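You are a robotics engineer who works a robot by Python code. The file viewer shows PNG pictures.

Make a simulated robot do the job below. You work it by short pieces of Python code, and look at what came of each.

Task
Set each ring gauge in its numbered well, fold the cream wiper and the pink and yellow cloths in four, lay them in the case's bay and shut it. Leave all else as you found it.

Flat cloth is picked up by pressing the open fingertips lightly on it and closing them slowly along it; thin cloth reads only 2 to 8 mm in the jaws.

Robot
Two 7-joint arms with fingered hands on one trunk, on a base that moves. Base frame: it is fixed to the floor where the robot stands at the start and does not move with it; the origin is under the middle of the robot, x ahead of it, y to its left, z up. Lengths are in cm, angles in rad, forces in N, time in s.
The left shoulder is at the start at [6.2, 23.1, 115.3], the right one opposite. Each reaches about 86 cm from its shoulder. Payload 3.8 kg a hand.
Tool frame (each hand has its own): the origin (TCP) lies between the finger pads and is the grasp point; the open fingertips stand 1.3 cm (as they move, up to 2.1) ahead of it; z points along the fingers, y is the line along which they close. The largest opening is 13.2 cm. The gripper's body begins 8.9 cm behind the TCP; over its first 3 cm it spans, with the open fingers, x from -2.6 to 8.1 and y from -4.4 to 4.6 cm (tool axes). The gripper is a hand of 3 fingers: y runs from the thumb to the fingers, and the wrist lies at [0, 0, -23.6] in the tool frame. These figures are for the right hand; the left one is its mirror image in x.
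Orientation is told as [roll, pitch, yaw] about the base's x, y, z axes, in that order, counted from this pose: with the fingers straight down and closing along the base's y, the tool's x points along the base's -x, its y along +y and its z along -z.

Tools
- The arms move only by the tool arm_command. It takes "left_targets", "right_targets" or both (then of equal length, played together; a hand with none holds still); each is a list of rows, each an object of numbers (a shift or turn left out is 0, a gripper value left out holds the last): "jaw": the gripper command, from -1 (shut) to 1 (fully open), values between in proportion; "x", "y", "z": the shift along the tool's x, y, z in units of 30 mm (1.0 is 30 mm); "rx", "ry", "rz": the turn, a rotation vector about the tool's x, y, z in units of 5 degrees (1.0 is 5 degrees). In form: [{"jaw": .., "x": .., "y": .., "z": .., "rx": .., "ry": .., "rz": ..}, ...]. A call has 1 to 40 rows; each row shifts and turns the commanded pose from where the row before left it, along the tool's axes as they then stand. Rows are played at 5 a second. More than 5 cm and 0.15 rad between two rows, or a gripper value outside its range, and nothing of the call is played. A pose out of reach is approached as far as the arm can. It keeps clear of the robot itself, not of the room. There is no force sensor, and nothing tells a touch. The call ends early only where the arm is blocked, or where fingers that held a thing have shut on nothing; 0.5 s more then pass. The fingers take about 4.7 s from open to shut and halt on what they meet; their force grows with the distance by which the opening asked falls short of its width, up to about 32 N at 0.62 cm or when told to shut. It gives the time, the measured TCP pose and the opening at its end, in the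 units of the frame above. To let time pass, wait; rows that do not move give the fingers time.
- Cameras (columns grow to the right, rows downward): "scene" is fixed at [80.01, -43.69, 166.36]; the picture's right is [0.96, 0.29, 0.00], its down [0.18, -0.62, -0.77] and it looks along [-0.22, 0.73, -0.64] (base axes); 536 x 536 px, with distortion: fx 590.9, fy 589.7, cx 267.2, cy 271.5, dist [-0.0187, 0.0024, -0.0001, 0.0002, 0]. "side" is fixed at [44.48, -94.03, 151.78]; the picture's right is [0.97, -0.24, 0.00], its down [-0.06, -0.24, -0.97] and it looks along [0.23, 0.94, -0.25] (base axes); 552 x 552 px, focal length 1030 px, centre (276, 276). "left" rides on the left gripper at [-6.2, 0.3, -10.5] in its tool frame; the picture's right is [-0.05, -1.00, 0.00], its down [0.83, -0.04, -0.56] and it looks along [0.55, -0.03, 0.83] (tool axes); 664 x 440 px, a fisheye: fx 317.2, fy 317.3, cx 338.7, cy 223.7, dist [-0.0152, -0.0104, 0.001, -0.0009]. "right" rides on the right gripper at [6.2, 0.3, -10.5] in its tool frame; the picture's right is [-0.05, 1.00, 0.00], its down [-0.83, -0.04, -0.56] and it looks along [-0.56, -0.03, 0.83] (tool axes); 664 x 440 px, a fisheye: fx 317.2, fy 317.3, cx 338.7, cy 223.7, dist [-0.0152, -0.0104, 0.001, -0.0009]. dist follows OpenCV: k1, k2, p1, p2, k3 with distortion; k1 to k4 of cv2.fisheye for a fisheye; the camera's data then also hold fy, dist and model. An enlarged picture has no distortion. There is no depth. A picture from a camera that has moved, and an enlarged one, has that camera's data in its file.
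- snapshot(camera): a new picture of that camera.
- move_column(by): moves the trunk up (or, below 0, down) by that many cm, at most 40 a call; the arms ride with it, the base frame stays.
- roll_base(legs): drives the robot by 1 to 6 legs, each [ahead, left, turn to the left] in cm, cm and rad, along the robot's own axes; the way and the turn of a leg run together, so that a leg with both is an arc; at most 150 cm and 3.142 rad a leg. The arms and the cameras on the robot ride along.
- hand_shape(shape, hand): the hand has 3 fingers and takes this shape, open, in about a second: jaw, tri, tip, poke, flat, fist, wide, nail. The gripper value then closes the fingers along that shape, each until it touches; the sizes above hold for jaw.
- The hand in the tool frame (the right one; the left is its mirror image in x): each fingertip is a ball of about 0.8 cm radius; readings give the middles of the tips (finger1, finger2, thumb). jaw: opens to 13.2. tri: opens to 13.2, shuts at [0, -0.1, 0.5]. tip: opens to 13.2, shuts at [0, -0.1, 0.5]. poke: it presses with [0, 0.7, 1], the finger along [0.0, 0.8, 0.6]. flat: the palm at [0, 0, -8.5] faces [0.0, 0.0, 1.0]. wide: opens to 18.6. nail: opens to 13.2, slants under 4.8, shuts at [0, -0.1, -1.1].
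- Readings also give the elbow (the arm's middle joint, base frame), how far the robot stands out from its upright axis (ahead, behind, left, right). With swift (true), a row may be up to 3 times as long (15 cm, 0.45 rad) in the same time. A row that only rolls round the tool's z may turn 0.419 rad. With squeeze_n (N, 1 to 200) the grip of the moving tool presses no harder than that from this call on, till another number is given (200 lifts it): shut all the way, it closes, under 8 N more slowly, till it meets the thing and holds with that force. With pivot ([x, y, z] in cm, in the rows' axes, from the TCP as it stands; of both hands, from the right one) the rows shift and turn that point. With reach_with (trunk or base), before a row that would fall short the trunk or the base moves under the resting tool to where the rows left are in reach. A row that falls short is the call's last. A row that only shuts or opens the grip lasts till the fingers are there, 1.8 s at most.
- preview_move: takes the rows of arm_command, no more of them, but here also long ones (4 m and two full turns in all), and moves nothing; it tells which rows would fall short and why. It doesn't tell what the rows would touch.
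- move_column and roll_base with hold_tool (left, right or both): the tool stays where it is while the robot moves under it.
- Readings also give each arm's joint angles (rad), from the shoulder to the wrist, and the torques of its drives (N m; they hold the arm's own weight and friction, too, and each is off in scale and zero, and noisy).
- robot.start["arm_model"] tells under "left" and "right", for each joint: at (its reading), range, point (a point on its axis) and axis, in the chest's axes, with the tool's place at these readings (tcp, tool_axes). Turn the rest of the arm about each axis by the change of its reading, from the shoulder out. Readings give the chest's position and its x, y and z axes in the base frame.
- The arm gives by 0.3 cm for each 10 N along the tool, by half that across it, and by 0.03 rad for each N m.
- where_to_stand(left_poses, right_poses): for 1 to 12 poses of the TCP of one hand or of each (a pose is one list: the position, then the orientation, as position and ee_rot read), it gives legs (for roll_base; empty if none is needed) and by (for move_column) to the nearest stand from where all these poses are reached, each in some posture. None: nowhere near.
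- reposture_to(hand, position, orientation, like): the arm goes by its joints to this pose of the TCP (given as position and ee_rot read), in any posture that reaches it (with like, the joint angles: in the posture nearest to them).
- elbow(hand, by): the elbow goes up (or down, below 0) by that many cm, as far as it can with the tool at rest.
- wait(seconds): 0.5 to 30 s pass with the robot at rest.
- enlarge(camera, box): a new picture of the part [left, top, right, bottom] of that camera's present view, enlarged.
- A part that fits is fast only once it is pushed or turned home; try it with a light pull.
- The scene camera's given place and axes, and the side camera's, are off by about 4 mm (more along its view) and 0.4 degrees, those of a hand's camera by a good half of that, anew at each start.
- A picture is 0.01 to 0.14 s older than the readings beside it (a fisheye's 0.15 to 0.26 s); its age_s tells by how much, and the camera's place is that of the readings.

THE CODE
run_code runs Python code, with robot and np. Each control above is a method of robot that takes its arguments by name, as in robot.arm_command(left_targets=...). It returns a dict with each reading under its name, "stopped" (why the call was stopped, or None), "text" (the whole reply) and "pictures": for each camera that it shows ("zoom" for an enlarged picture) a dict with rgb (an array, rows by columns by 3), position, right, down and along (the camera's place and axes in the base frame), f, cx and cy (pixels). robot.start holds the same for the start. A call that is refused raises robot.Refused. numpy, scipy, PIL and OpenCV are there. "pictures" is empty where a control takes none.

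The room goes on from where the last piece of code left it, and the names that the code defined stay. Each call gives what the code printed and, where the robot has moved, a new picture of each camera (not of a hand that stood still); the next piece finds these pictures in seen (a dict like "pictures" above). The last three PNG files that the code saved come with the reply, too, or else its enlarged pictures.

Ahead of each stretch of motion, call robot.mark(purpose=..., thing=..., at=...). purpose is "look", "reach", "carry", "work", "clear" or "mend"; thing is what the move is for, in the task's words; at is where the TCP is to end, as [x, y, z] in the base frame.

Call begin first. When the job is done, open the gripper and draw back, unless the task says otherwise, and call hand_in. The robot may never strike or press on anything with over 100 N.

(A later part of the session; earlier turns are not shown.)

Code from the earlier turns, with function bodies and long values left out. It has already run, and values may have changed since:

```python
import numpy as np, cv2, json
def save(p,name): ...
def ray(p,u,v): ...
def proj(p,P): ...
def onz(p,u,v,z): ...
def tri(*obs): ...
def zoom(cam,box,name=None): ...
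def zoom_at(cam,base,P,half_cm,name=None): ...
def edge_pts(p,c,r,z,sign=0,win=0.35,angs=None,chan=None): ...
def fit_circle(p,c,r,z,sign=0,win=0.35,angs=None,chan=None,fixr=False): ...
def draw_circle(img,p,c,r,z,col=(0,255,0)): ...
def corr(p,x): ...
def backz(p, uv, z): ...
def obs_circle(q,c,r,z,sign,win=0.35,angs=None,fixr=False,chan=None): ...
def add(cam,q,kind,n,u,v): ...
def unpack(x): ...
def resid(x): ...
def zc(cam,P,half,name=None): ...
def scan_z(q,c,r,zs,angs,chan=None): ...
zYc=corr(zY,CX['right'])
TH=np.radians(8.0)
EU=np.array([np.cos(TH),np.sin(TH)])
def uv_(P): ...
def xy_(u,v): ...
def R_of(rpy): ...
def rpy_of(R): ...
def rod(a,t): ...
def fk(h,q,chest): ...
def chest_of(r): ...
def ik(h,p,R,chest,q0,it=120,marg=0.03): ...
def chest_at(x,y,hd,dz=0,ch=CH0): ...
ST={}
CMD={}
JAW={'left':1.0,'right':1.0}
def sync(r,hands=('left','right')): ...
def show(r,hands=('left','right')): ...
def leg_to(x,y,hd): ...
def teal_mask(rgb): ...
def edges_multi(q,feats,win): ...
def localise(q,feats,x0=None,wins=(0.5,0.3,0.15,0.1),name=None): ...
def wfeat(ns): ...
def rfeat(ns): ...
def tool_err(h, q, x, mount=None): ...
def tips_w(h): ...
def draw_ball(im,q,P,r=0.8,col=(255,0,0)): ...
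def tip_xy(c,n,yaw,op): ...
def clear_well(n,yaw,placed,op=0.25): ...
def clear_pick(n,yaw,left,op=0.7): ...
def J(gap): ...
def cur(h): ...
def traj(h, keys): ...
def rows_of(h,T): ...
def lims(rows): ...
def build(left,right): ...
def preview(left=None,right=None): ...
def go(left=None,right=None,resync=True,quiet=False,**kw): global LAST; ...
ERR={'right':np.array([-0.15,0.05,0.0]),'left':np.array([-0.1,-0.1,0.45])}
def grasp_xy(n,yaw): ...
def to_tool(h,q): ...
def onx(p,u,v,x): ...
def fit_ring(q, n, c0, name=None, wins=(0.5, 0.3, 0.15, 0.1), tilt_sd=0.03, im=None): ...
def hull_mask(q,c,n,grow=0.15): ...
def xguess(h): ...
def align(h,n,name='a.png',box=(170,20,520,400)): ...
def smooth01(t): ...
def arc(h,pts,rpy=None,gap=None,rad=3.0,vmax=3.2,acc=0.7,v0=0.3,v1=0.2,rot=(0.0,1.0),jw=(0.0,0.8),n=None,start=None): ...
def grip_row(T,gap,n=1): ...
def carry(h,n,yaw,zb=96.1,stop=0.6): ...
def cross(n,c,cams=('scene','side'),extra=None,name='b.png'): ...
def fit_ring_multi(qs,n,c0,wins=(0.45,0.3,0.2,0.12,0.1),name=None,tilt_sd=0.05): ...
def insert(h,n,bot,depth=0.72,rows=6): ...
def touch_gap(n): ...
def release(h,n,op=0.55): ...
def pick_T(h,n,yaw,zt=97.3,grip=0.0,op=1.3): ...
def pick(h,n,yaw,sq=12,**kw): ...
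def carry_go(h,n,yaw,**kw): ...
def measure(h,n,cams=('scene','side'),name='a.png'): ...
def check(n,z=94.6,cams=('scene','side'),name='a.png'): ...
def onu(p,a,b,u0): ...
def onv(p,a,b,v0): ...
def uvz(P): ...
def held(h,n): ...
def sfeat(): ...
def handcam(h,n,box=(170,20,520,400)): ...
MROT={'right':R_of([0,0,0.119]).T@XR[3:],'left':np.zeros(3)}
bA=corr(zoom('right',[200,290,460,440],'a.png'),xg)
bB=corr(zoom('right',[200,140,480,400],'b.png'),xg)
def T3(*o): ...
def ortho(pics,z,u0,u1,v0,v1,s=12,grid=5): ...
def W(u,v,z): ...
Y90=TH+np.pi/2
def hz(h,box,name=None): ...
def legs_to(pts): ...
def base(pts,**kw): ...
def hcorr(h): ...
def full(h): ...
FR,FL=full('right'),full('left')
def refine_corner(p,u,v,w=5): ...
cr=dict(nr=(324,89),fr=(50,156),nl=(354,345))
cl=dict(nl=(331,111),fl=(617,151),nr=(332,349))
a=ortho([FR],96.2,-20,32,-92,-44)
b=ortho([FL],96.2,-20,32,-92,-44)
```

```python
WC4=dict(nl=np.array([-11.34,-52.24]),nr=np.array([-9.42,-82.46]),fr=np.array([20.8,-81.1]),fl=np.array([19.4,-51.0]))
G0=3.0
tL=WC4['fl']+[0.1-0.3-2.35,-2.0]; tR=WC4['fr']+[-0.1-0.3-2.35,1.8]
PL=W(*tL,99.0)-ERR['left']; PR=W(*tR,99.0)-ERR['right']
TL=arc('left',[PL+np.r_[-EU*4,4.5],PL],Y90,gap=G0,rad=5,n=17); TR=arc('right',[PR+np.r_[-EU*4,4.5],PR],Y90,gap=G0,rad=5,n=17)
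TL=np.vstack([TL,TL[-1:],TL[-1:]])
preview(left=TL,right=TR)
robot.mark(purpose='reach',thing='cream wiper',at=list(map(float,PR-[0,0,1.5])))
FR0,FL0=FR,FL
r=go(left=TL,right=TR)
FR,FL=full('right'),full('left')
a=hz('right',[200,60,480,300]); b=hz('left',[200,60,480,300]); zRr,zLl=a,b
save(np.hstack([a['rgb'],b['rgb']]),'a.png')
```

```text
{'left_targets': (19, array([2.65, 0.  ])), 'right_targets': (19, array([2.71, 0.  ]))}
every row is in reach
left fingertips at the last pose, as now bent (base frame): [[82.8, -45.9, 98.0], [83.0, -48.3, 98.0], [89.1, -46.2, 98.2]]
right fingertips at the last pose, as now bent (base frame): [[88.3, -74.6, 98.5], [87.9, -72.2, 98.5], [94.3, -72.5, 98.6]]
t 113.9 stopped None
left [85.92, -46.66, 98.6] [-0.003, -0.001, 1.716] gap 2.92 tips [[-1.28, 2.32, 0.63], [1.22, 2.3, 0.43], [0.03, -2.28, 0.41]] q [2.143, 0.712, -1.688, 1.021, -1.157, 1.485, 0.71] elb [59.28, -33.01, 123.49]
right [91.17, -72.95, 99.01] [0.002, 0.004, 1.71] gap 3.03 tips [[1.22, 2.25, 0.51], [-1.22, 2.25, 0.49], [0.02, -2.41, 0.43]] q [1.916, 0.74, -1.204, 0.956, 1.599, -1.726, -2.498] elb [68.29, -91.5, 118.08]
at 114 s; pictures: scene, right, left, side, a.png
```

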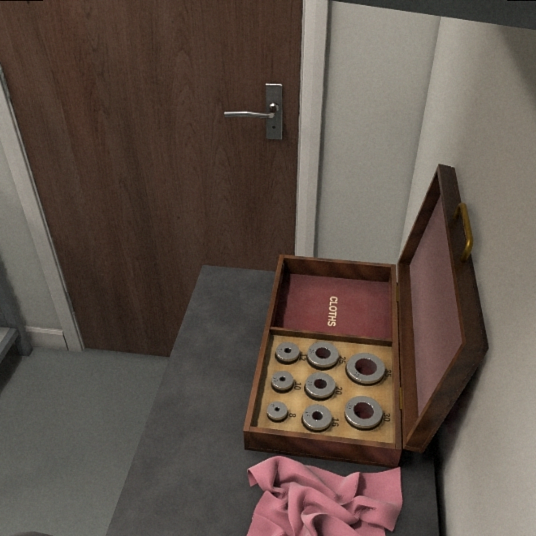

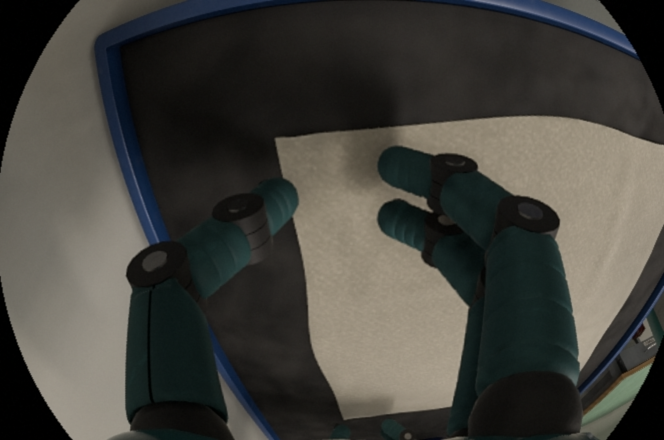

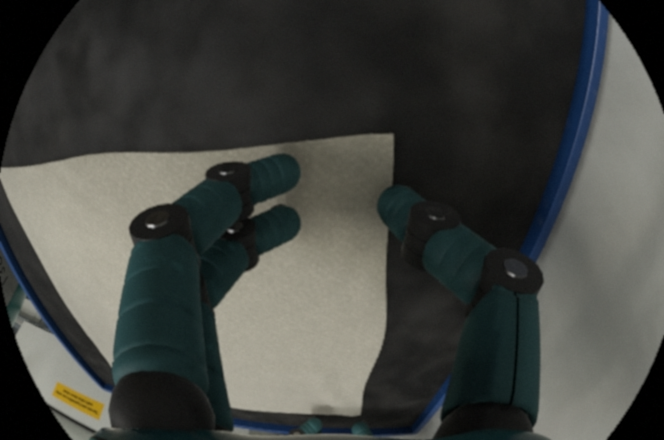

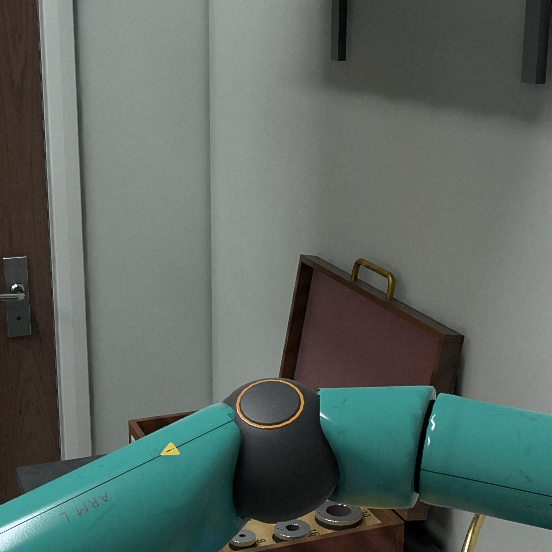

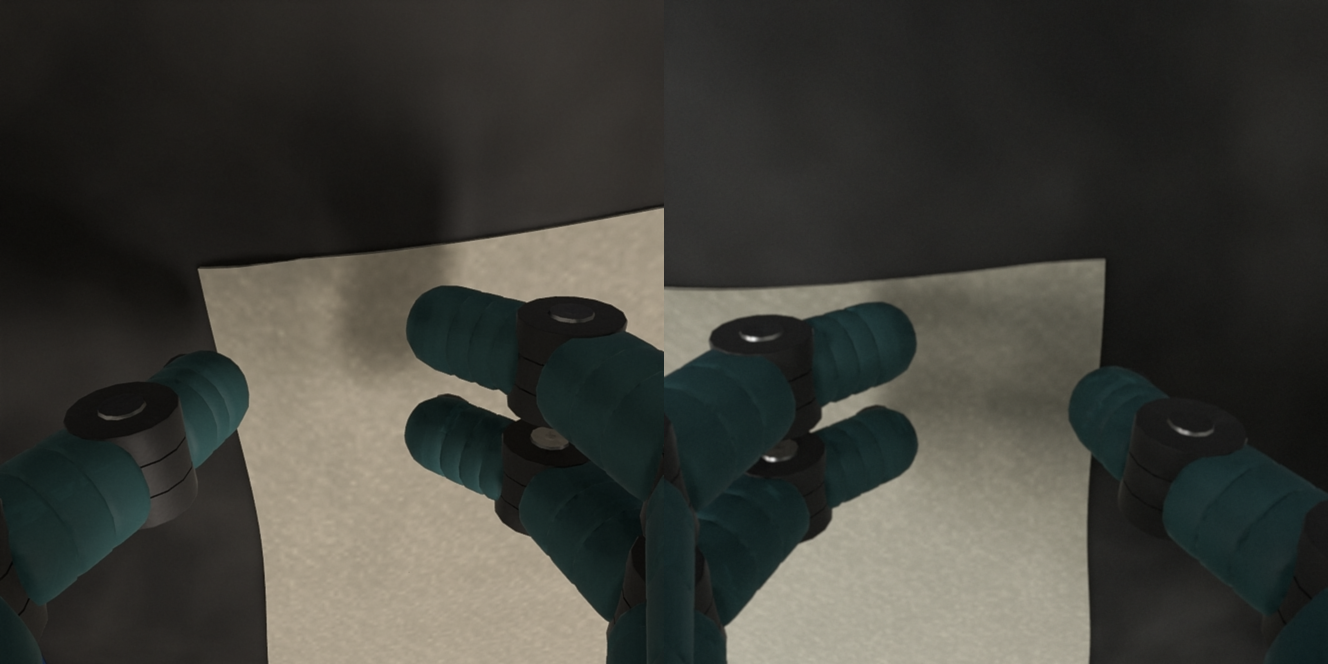

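```python
a=refine_corner(FR0,50,156); b=refine_corner(FL0,617,151)
print('fr',T3((zRr,198,268),(FR0,50,156)),T3((zRr,198,268),(FL,*refine_corner(FL,361,415,3))))
print('fl',T3((zLl,1105-664,259),(FL0,617,151)),T3((zLl,1105-664,259),(FR,*refine_corner(FR,344,419,3))))
for h in ('left','right'): print(h,[uvz(P+ERR[h]) for P in tips_w(h)],ST[h+'_joint torques'])
```

```text
fr (array([ 20.6 , -80.95,  96.26]), [0.07, 0.07]) (array([ 20.79, -80.97,  96.12]), [0.16, 0.16])
fl (array([ 19.15, -50.78,  96.42]), [0.08, 0.08]) (array([ 18.97, -50.71,  96.37]), [0.18, 0.18])
left [array([ 14.48, -51.7 ,  98.34]), array([ 14.51, -54.2 ,  98.54]), array([ 19.08, -52.98,  98.58])] [12.03, 5.92, 5.53, -3.86, -0.03, -0.09, -0.02]
right [array([ 15.75, -80.47,  98.51]), array([ 15.76, -78.03,  98.52]), array([ 20.42, -79.27,  98.58])] [15.5, 4.66, 4.42, -0.94, 0.02, -0.11, 0.02]
at 114 s; pictures: none, as the robot has not moved
```

```python
def line(h,d,n,gap=None,hold=0):
    s=np.r_[cur(h),JAW[h]]; f=np.arange(1,n+1)/n; f=0.5*f+0.5*smooth01(f)
    T=np.tile(s,(n,1)); T[:,:3]+=np.outer(f,d)
    if gap is not None: T[:,6]=s[6]+(J(gap)-s[6])*np.arange(1,n+1)/n
    return np.vstack([T]+[T[-1:]]*hold)
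def press_info(hs=('left','right')):
    for h in hs: print(h,'measured-commanded',np.array(ST[h+'_position'])-CMD[h][0],'tips z',[round(P[2]+ERR[h][2],2) for P in tips_w(h)],'torques',ST[h+'_joint torques'])
robot.mark(purpose='reach',thing='cream wiper',at=list(map(float,cur('right')[:3]-[0,0,1.65])))
r=go(left=line('left',np.r_[-0.1*EU,-1.55],5,hold=1),right=line('right',np.r_[-0.1*EU,-1.7],5,hold=1),resync=False); press_info()
a=hz('right',[200,60,480,300]); b=hz('left',[200,60,480,300]); save(np.hstack([a['rgb'],b['rgb']]),'a.png')
```

```text
t 115.4 stopped None
left [85.79, -46.69, 97.08] [-0.003, -0.001, 1.716] gap 2.92 tips [[-1.28, 2.32, 0.63], [1.22, 2.3, 0.43], [0.03, -2.28, 0.41]] q [2.121, 0.714, -1.693, 1.042, -1.168, 1.457, 0.723] elb [59.39, -32.79, 122.9]
right [91.09, -72.98, 97.42] [0.0, 0.004, 1.71] gap 3.03 tips [[1.22, 2.25, 0.51], [-1.22, 2.25, 0.49], [-0.03, -2.46, 0.37]] q [1.887, 0.745, -1.203, 0.984, 1.587, -1.7, -2.485] elb [68.31, -91.88, 117.23]
left measured-commanded [-0.03 -0.02  0.03] tips z [np.float64(96.82), np.float64(97.02), np.float64(97.06)] torques [11.52, 5.86, 4.97, -3.58, 0.0, -0.01, -0.01]
right measured-commanded [ 0.02 -0.02  0.11] tips z [np.float64(96.91), np.float64(96.93), np.float64(97.05)] torques [14.18, 5.29, 3.78, -0.4, 0.23, -0.19, 0.04]
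at 115 s; pictures: scene, right, left, side, a.png
```

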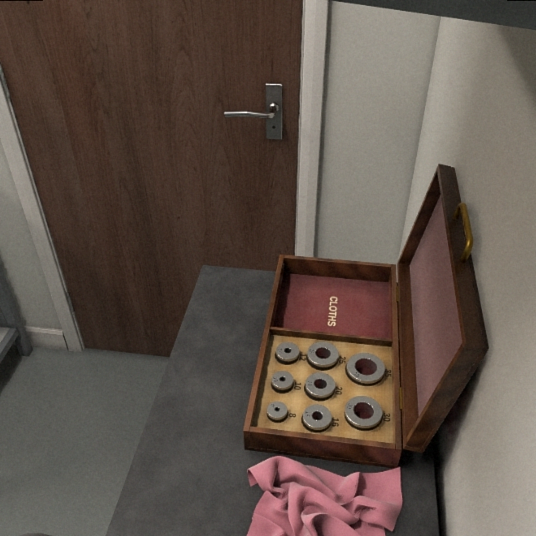

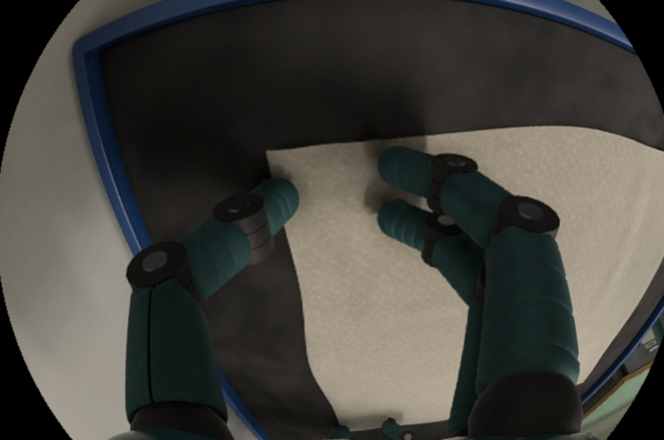

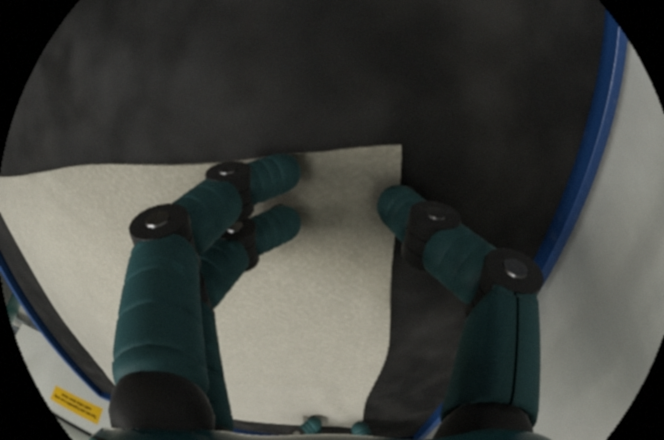

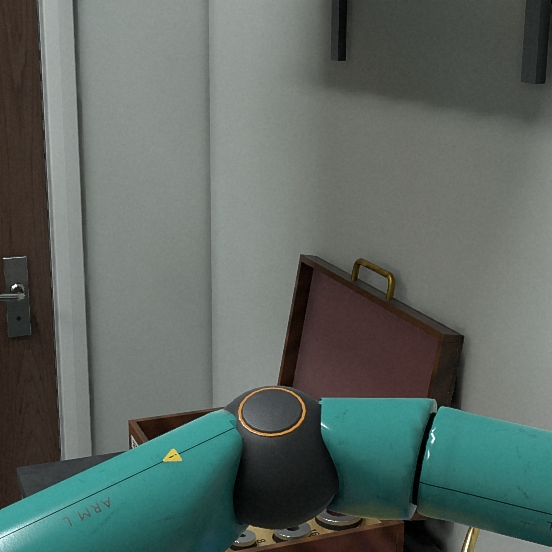

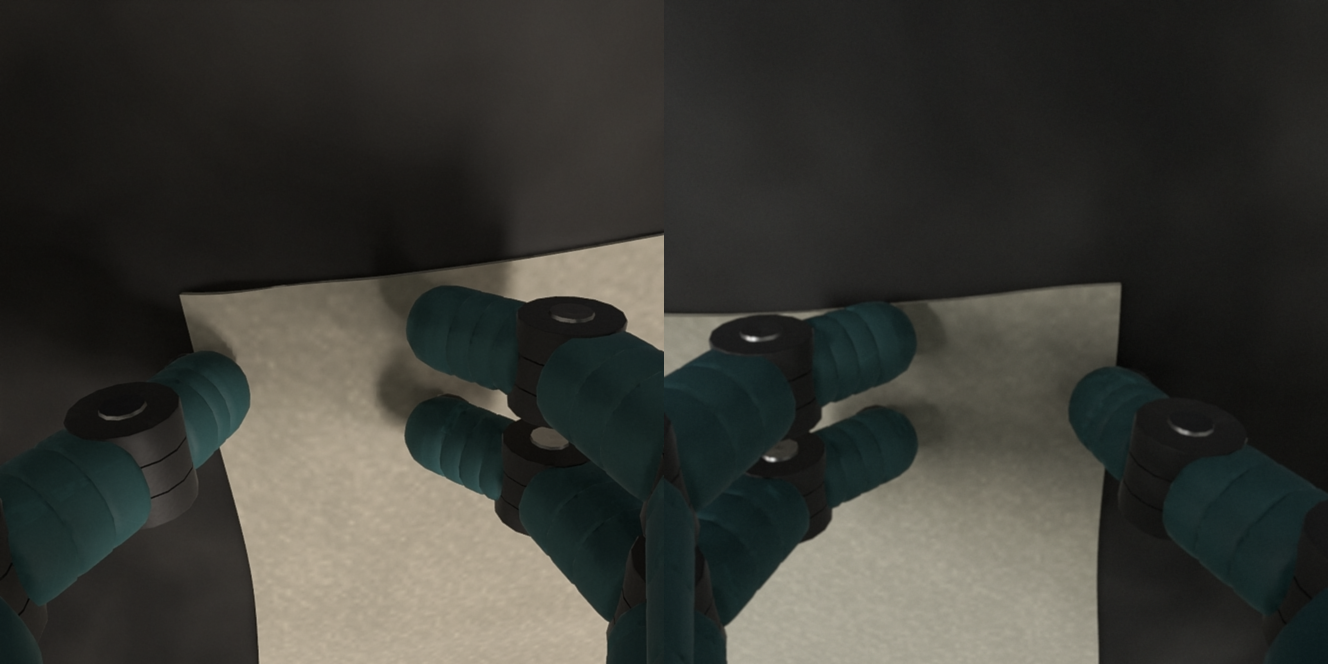

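```python
def close_T(h,dz,gaps,follow=0.5,g0=None,hold=2):
    s=np.r_[cur(h),JAW[h]]; g0=(JAW[h]+1)*6.6; ey=R_of(s[3:6])[:,1].copy(); ey[2]=0; T=[]
    v=s.copy(); v[2]+=dz; T.append(v.copy())
    for g in gaps:
        w=v.copy(); w[:3]+=ey*follow*(g0-g); w[6]=J(g); T.append(w)
    return np.array(T+[T[-1]]*hold)
gaps=[2.6,2.2,1.8,1.4,0.9,0.45,0.0]
robot.mark(purpose='work',thing='cream wiper',at=list(map(float,cur('right')[:3])))
r=go(left=close_T('left',-0.27,gaps),right=close_T('right',-0.1,gaps),resync=False,squeeze_n=25); press_info()
def both(name='a.png',box=(200,60,480,300)):
    a=hz('right',box); b=hz('left',box); save(np.hstack([a['rgb'],b['rgb']]),name); return a,b
both();
```

```text
t 117.4 stopped None
left [84.4, -46.92, 96.81] [-0.003, 0.0, 1.716] gap 0.67 tips [[-1.19, 0.56, 0.24], [1.15, 0.58, 0.28], [0.06, -0.39, 0.02]] q [2.136, 0.763, -1.693, 1.155, -1.176, 1.436, 0.784] elb [58.9, -31.4, 123.19]
right [89.62, -73.17, 97.24] [0.0, 0.004, 1.71] gap 0.63 tips [[1.2, 0.77, 0.28], [-1.21, 0.71, 0.31], [0.03, -0.31, -0.09]] q [1.89, 0.801, -1.227, 1.103, 1.621, -1.686, -2.417] elb [68.2, -93.59, 117.38]
left measured-commanded [ 0.06 -0.03  0.03] tips z [np.float64(96.95), np.float64(96.91), np.float64(97.17)] torques [11.04, 5.6, 5.22, -3.43, 0.1, 0.11, -0.04]
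right measured-commanded [0.03 0.   0.03] tips z [np.float64(96.96), np.float64(96.93), np.float64(97.33)] torques [14.38, 4.42, 4.43, -1.11, 0.12, -0.42, 0.0]
at 117 s; pictures: scene, right, left, side, a.png
```

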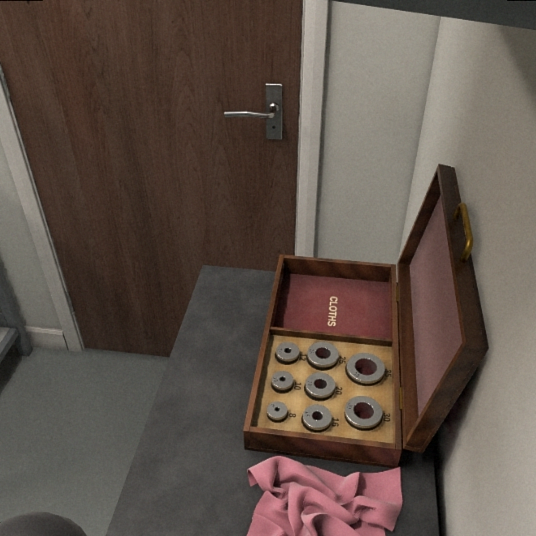

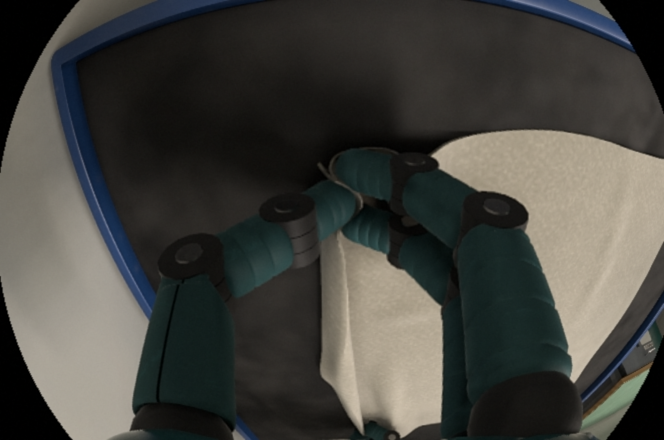

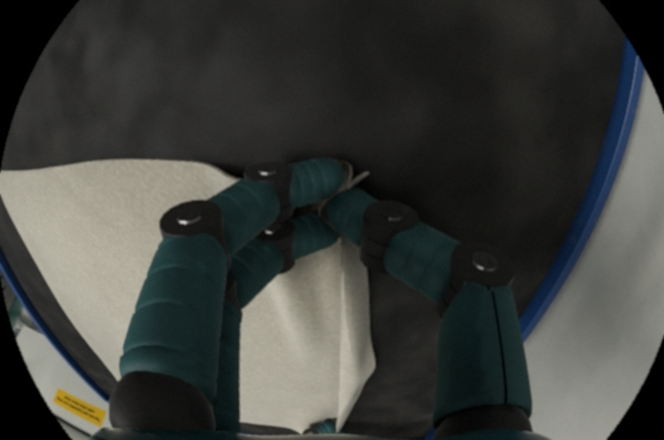

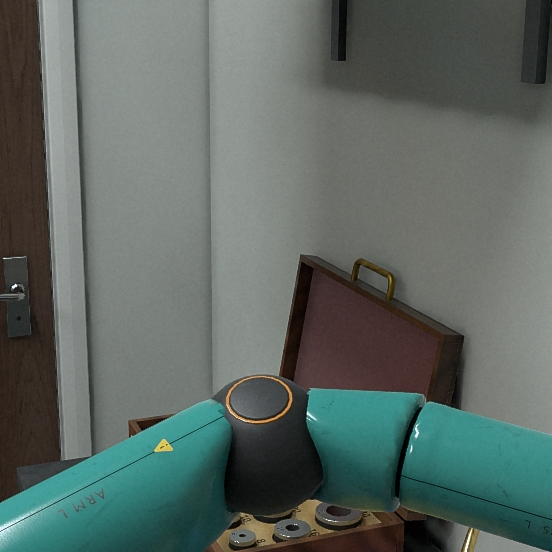

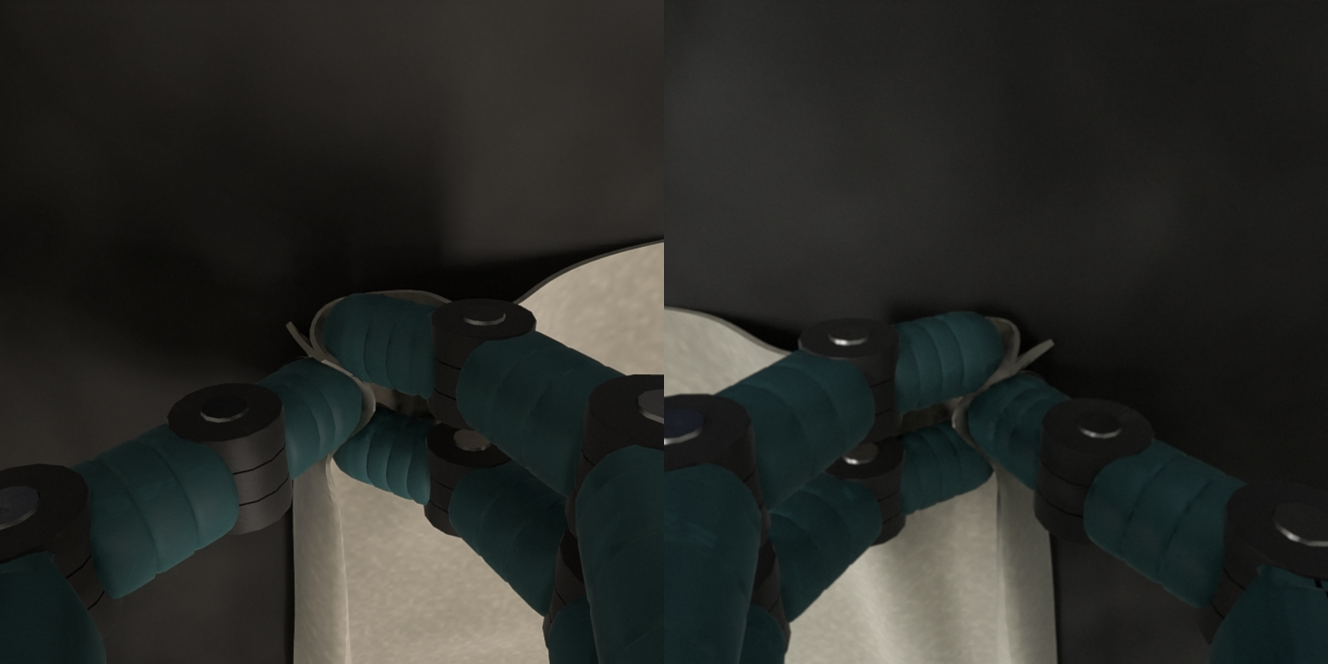

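```python
def fold_T(h,end_uvz,top,rpy_end,n=22,skew=0.0):
    s=np.r_[cur(h),JAW[h]]; e=W(*end_uvz)-ERR[h]
    f=np.arange(1,n+1)/n; f=0.35*f+0.65*smooth01(f); a=f*np.pi
    t=0.55*(1-np.cos(a))/2+0.45*f
    T=np.tile(s,(n,1)); T[:,:3]=s[:3]+np.outer(t,e-s[:3]); T[:,2]+=top*np.sin(a)**0.9
    T[-1,:3]=e
    T[:,3:6]=s[3:6]+np.outer(smooth01(f),np.array(rpy_end)-s[3:6])
    return np.vstack([T,T[-1:],T[-1:]])
rp=[np.radians(-12),0,Y90]
TL=fold_T('left',(-11.34+3.4,-54.4,98.6),8.5,rp); TR=fold_T('right',(-9.42+3.3,-80.75,98.6),8.5,rp)
print(np.array([uvz(p) for p in TL[:,:3]])[::2])
preview(left=TL,right=TR)
robot.mark(purpose='work',thing='cream wiper',at=list(map(float,TR[-1,:3])))
r=go(left=TL,right=TR)
a,b=both(box=(130,0,570,440))
```

```text
[[ 14.74 -52.6   97.49]
 [ 13.91 -52.65  99.29]
 [ 12.4  -52.74 101.46]
 [ 10.07 -52.89 103.6 ]
 [  6.96 -53.08 105.24]
 [  3.38 -53.3  106.  ]
 [ -0.19 -53.52 105.69]
 [ -3.3  -53.71 104.43]
 [ -5.63 -53.85 102.58]
 [ -7.14 -53.95 100.6 ]
 [ -7.97 -54.    98.9 ]
 [ -8.19 -54.01  98.22]]
{'left_targets': (24, array([1.84, 0.02])), 'right_targets': (24, array([1.79, 0.02]))}
every row is in reach
left fingertips at the last pose, as now bent (base frame): [[60.9, -50.3, 97.9], [61.3, -52.7, 97.9], [62.0, -51.3, 98.4]]
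right fingertips at the last pose, as now bent (base frame): [[67.1, -79.1, 98.1], [66.8, -76.7, 98.1], [67.8, -77.8, 98.6]]
t 122.4 stopped None
left [61.63, -51.43, 98.34] [-0.202, 0.005, 1.705] gap 0.63 tips [[-1.19, 0.56, 0.24], [1.15, 0.58, 0.28], [0.06, -0.39, 0.02]] q [2.396, 1.101, -1.719, 2.337, -1.401, 1.215, 1.665] elb [50.9, -24.29, 130.99]
right [67.53, -77.74, 98.59] [-0.209, -0.009, 1.712] gap 0.48 tips [[1.31, 0.7, 0.43], [-1.18, 0.71, 0.43], [0.03, -0.31, -0.09]] q [1.798, 1.311, -1.087, 2.356, 1.637, -1.578, -1.667] elb [61.29, -108.39, 119.91]
at 122 s; pictures: scene, right, left, side, a.png
```

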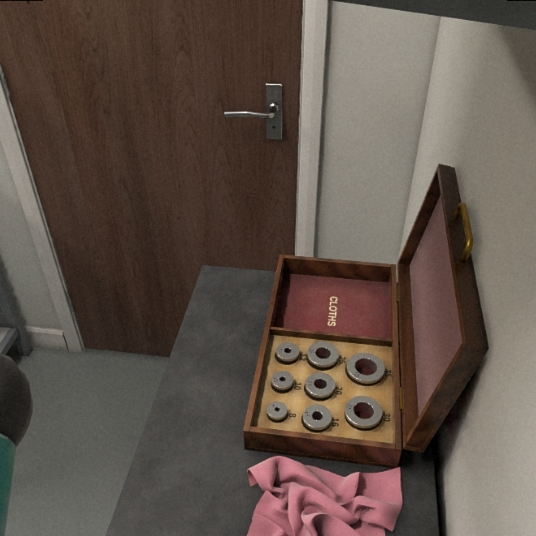

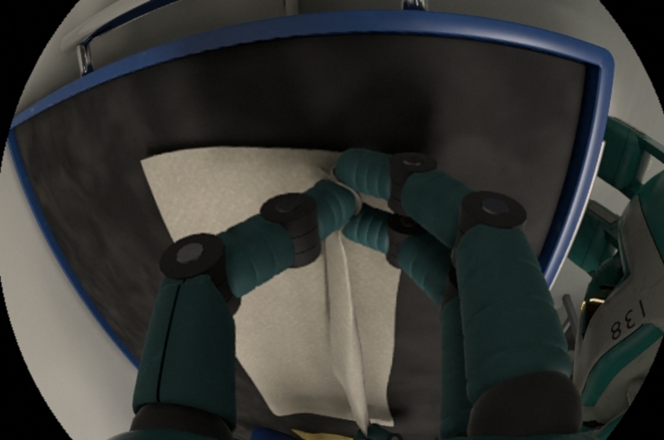

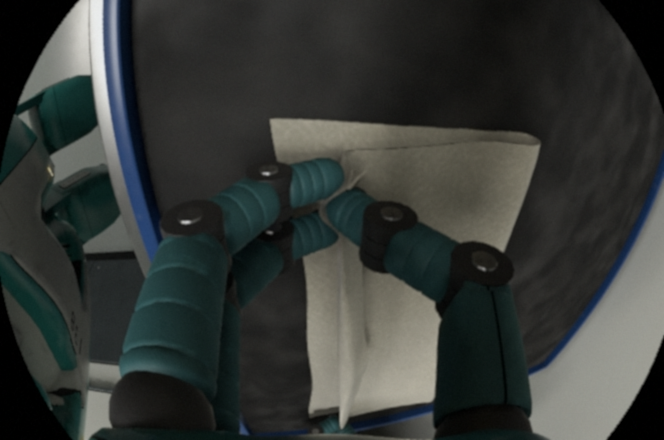

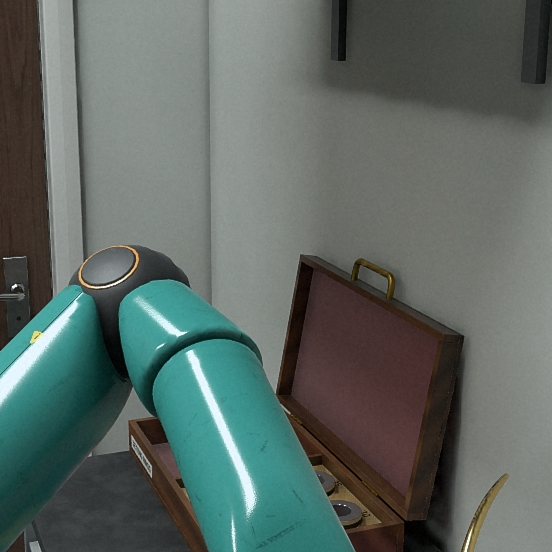

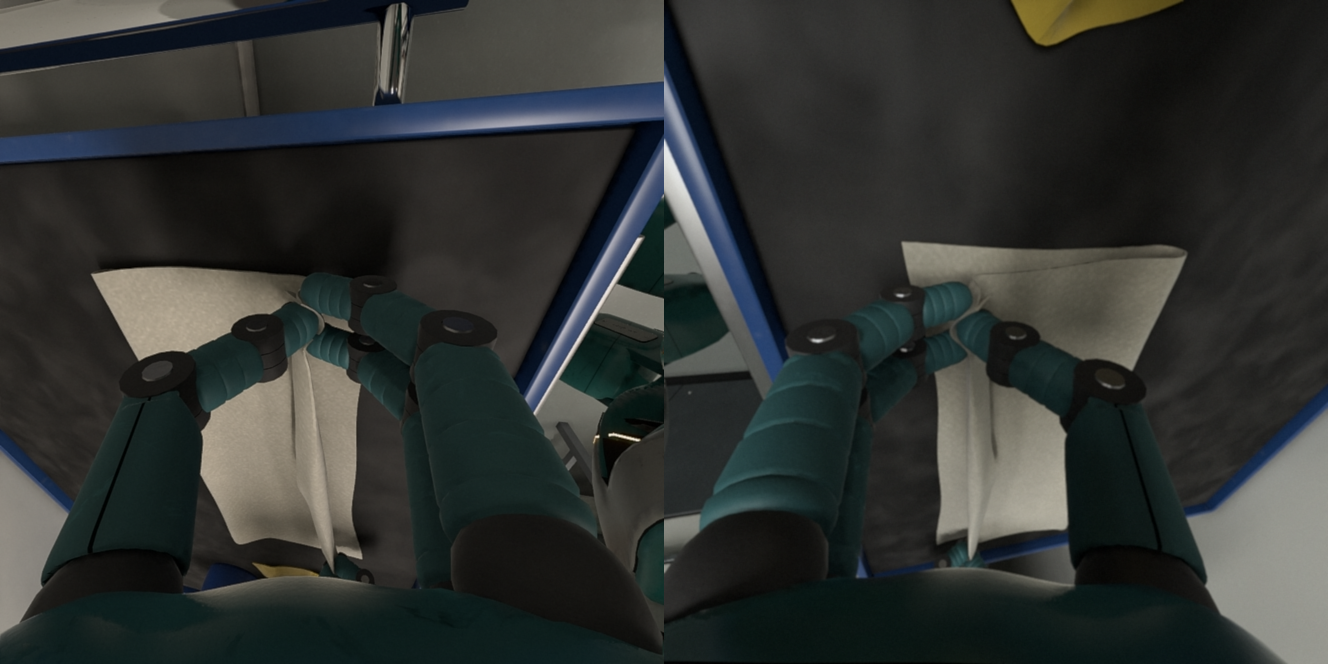

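```python
FR,FL=full('right'),full('left')
def ortho2(z,u0,u1,v0,v1,name='a.png',s=14):
    global FR,FL
    FR,FL=full('right'),full('left')
    save(np.hstack([ortho([FR],z,u0,u1,v0,v1,s),ortho([FL],z,u0,u1,v0,v1,s)]),name)
ortho2(96.5,-17,14,-88,-46,s=16)
print('fold left',T3((FL,541,142),(FR,272,415)),'fold right',uvz(onz(FR,141,160,96.8)),'nl',T3((FL,271,118),(FR,393,425)),'nr',uvz(onz(FL,309,417,96.35)))
```

```text
fold left (array([  3.28, -51.69,  97.58]), [0.08, 0.08]) fold right [  5.51 -81.73  96.8 ] nl (array([-10.25, -51.49,  96.11]), [0.0, 0.0]) nr [ -9.13 -82.09  96.35]
at 122 s; pictures: a.png
```

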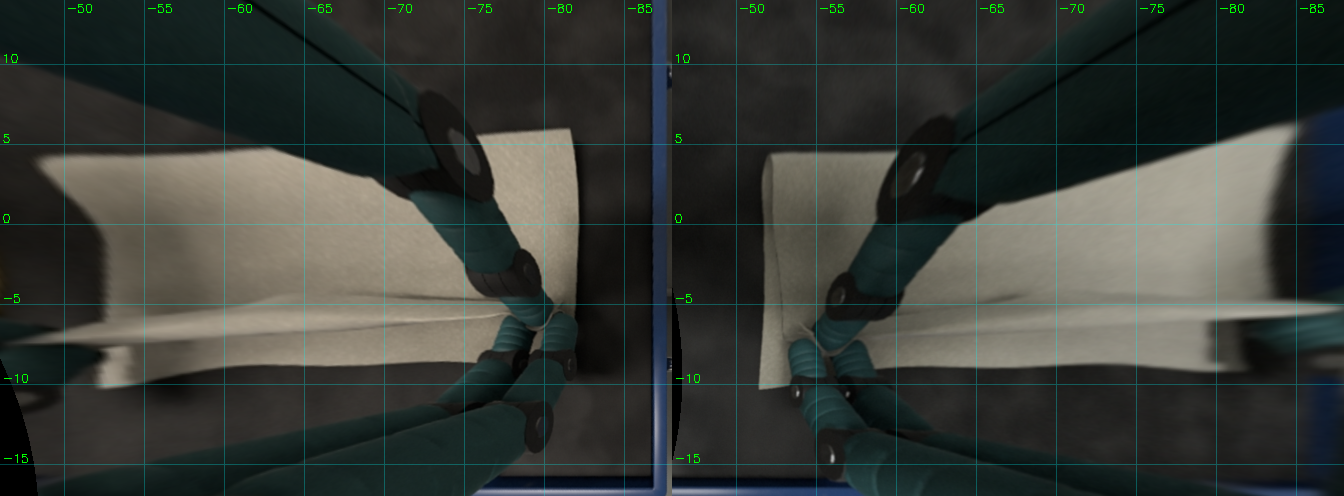

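```python
robot.mark(purpose='clear',thing='cream wiper',at=list(map(float,cur('right')[:3]+[0,0,6])))
TL=line('left',np.r_[-0.6*EU,0.8],6,gap=3.2); TR=line('right',np.r_[-0.6*EU,0.8],6,gap=3.2)
TL2=arc('left',[TL[-1,:3]+[0,0,5],W(-2.8,-64,104)],[0,0,TH],gap=5.0,rad=3,rot=(0.15,1),n=20,start=TL[-1])
TR2=arc('right',[TR[-1,:3]+[0,0,5],W(-11,-84,106)],[0,0,TH+np.radians(55)],gap=9.0,rad=3,rot=(0.2,1),n=20,start=TR[-1])
TL=np.vstack([TL,TL2,TL2[-1:]]); TR=np.vstack([TR,TR2])
preview(left=TL,right=TR)
r=go(left=TL,right=TR)
ortho2(96.7,-17,14,-88,-46,s=16)
```

```text
{'left_targets': (27, array([1.39, 0.14])), 'right_targets': (27, array([0.86, 0.06]))}
every row is in reach
left fingertips at the last pose, as now bent (base frame): [[69.4, -59.9, 103.6], [67.1, -60.2, 103.6], [68.4, -61.0, 103.9]]
right fingertips at the last pose, as now bent (base frame): [[61.8, -82.4, 105.6], [62.9, -80.3, 105.5], [63.3, -81.8, 106.0]]
t 128.0 stopped None
left [68.28, -60.63, 103.91] [0.005, -0.002, 0.138] gap 4.81 tips [[-1.17, 3.34, 0.59], [1.16, 3.24, 0.58], [0.04, -3.4, 0.41]] q [2.265, 0.761, -1.443, 1.731, -1.157, 1.518, -0.138] elb [57.51, -32.91, 127.99]
right [63.02, -81.64, 105.91] [0.0, 0.007, 1.098] gap 8.81 tips [[1.14, 5.24, 0.5], [-1.23, 5.3, 0.44], [0.01, -5.43, 0.33]] q [1.957, 1.436, -1.04, 2.271, 2.059, -1.719, -1.178] elb [58.1, -110.51, 123.99]
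at 128 s; pictures: scene, right, left, side, a.png
```

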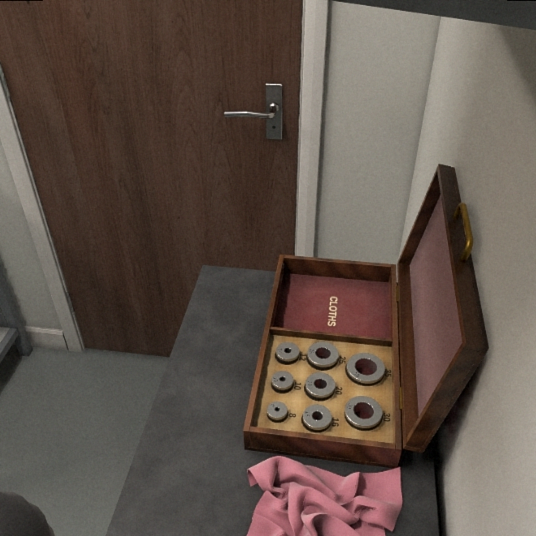

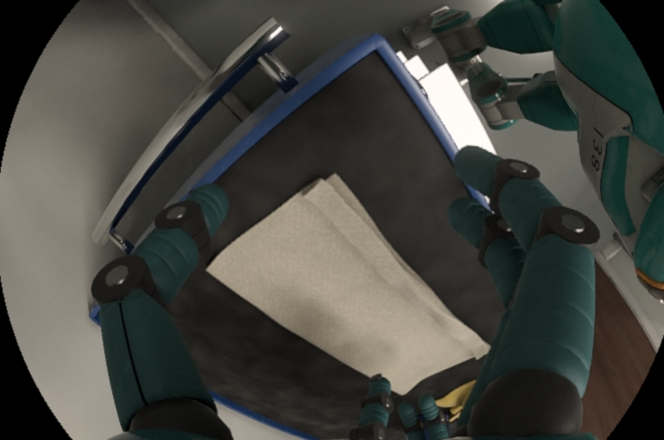

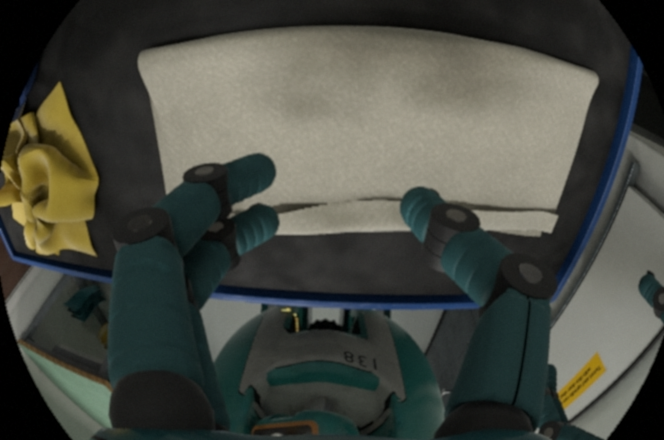

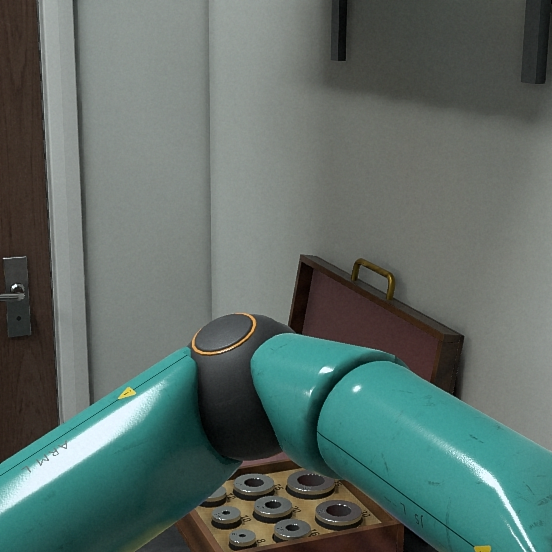

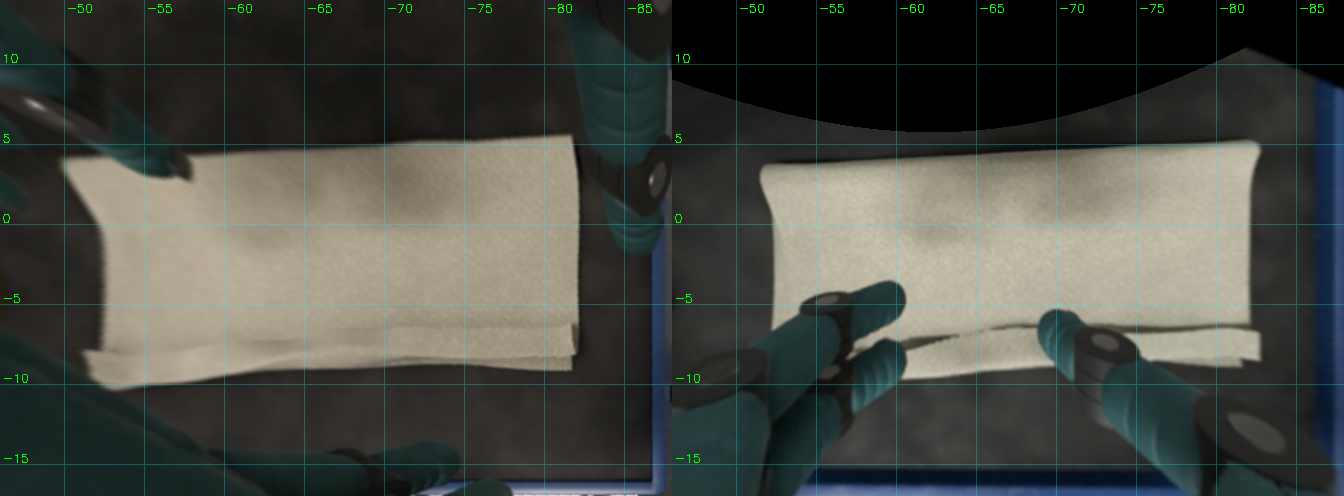

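```python
a=hz('right',[270,150,400,280],'a.png'); b=hz('right',[410,290,510,390],'b.png'); c=hz('left',[440,170,590,270],'c.png')
```

```text
at 128 s; pictures: a.png, b.png, c.png
```

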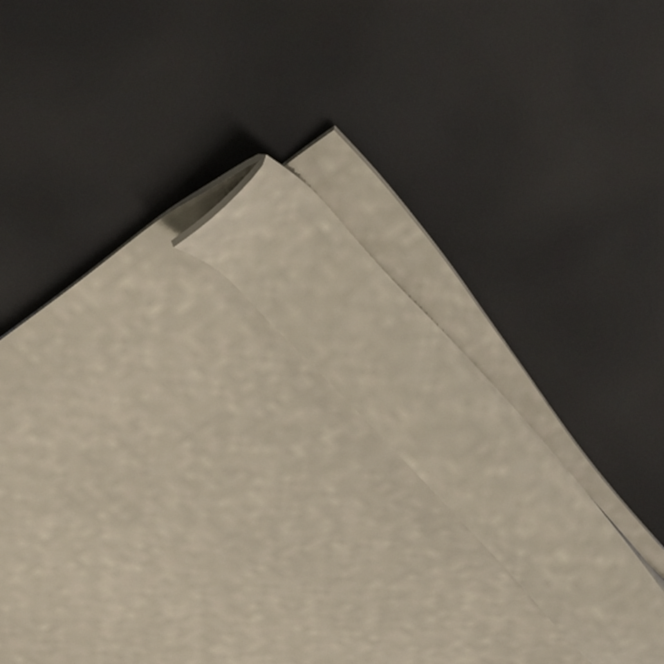

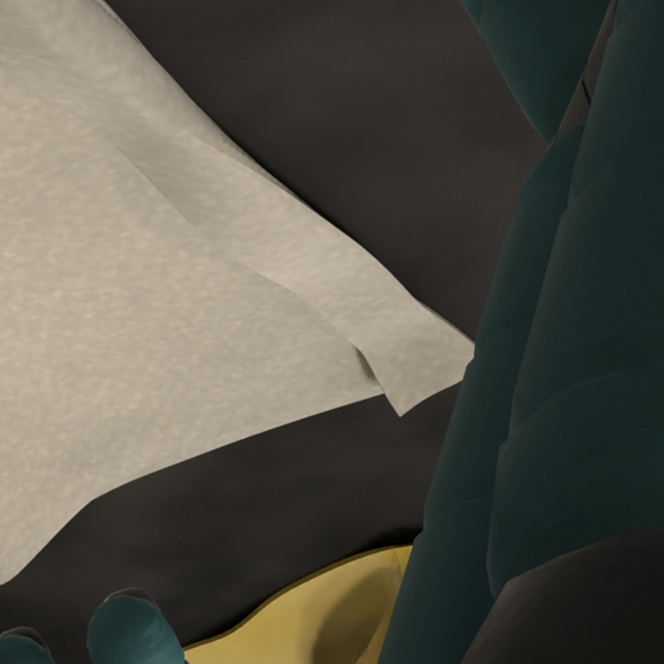

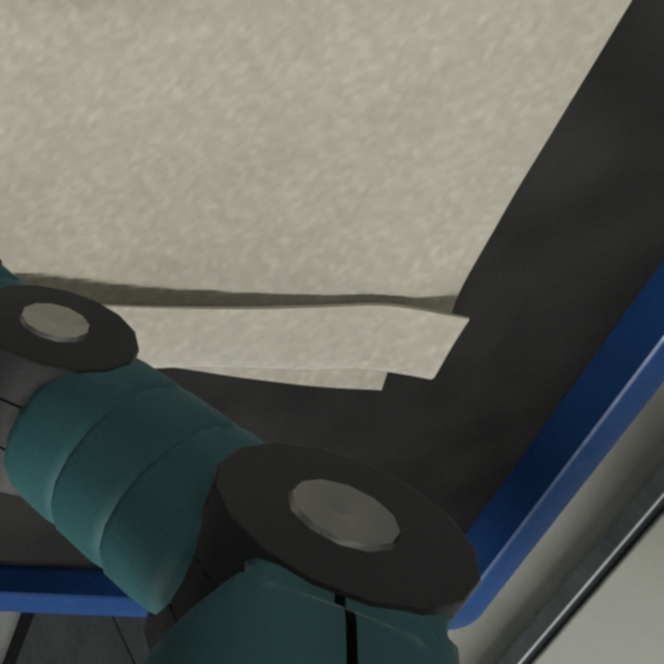

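```python
yw=TH+np.radians(2.8)
P=W(-2.6,-67.15,97.25)-ERR['left']
robot.mark(purpose='reach',thing='cream wiper',at=list(map(float,P)))
T=arc('left',[P+[0,0,3],P],yw,gap=4.6,rad=2.5,vmax=1.6,v1=0.15); T=np.vstack([T,T[-1:]])
r=go(left=T,resync=False); press_info(['left'])
both(box=(200,60,520,420));
```

```text
t 129.9 stopped None
left [68.68, -63.36, 97.07] [0.002, -0.002, 0.19] gap 4.66 tips [[-1.25, 3.2, 0.52], [1.19, 3.18, 0.44], [0.03, -3.26, 0.39]] q [2.19, 0.654, -1.524, 1.724, -1.255, 1.391, -0.033] elb [59.39, -35.33, 125.1]
left measured-commanded [-0.    0.05  0.2 ] tips z [np.float64(96.94), np.float64(97.01), np.float64(97.05)] torques [9.31, 4.62, 5.38, -2.46, 0.01, -0.22, -0.01]
at 130 s; pictures: scene, left, side, a.png
```

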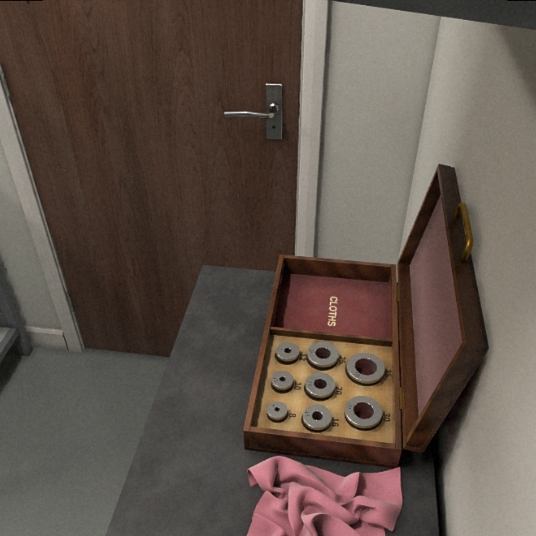

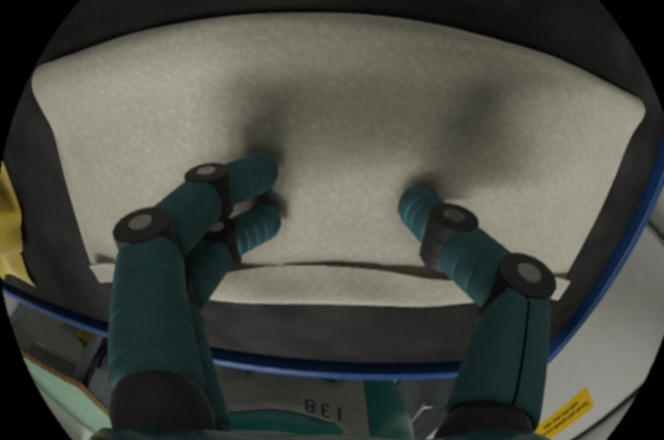

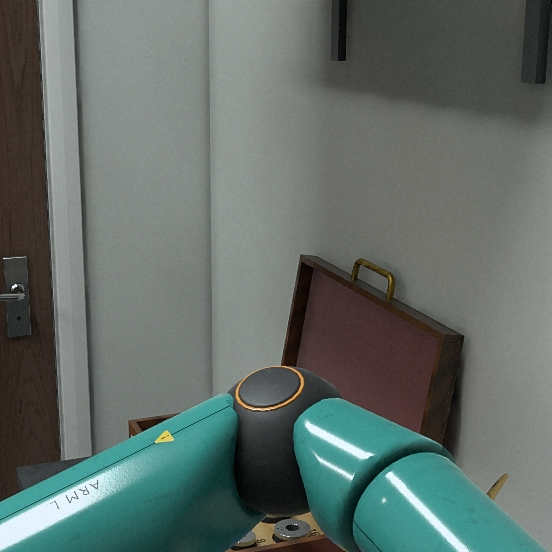

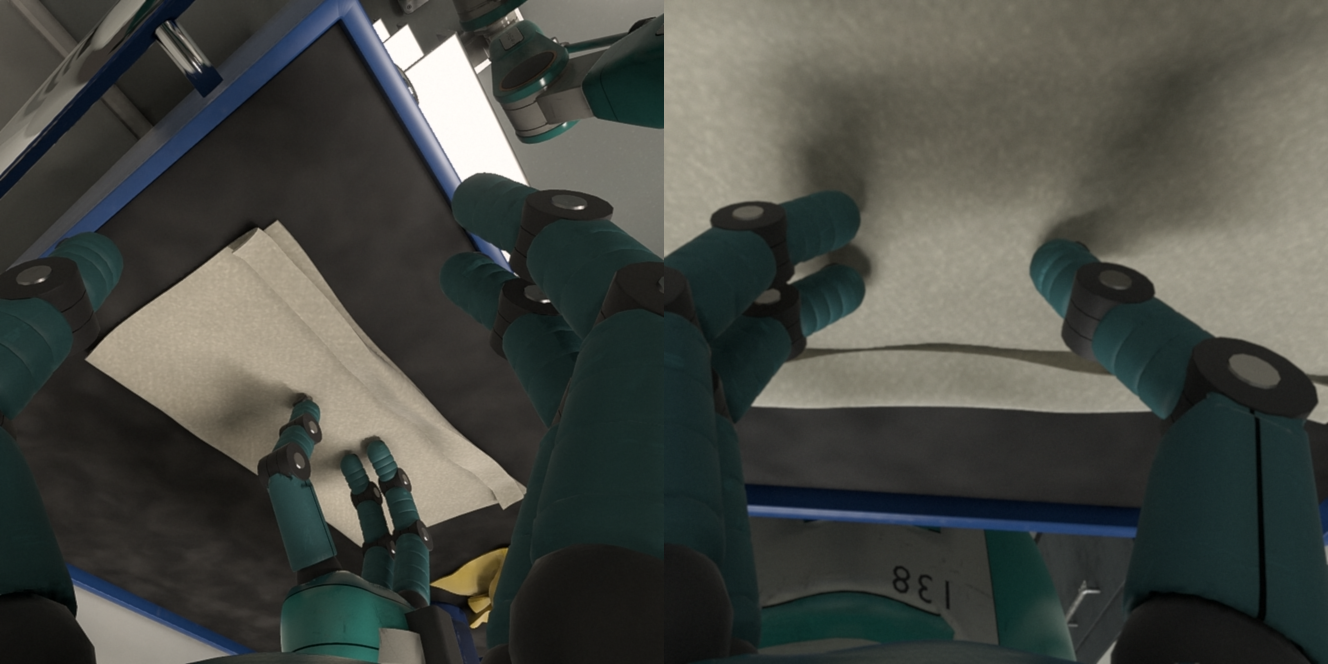

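```python
robot.mark(purpose='work',thing='cream wiper',at=list(map(float,cur('left')[:3])))
r=go(left=close_T('left',-0.05,[4.2,3.8,3.4,3.0,2.6,2.2,1.8,1.4,0.9,0.45,0.0],follow=0),resync=False,squeeze_n=25); press_info(['left'])
a=hz('right',[270,150,520,410],'a.png'); b=hz('left',[120,60,560,380],'b.png')
```

```text
t 132.7 stopped stopped in row 5 (left hand): the held thing left the tool; the commanded pose is now the measured one
left [68.76, -63.47, 97.11] [-0.002, -0.002, 0.19] gap 3.11 tips [[-1.16, 2.39, 0.64], [1.23, 2.37, 0.61], [-0.02, -2.57, 0.37]] q [2.19, 0.654, -1.522, 1.723, -1.253, 1.391, -0.035] elb [59.39, -35.4, 125.09]
  !! left off by [ 0.08 -0.06  0.29] stopped in row 5 (left hand): the held thing left the tool; the commanded pose is now the measured one
left measured-commanded [0. 0. 0.] tips z [np.float64(96.85), np.float64(96.87), np.float64(97.13)] torques [9.57, 5.47, 5.48, -2.62, 0.05, 0.08, 0.01]
at 133 s; pictures: scene, left, side, a.png, b.png
```

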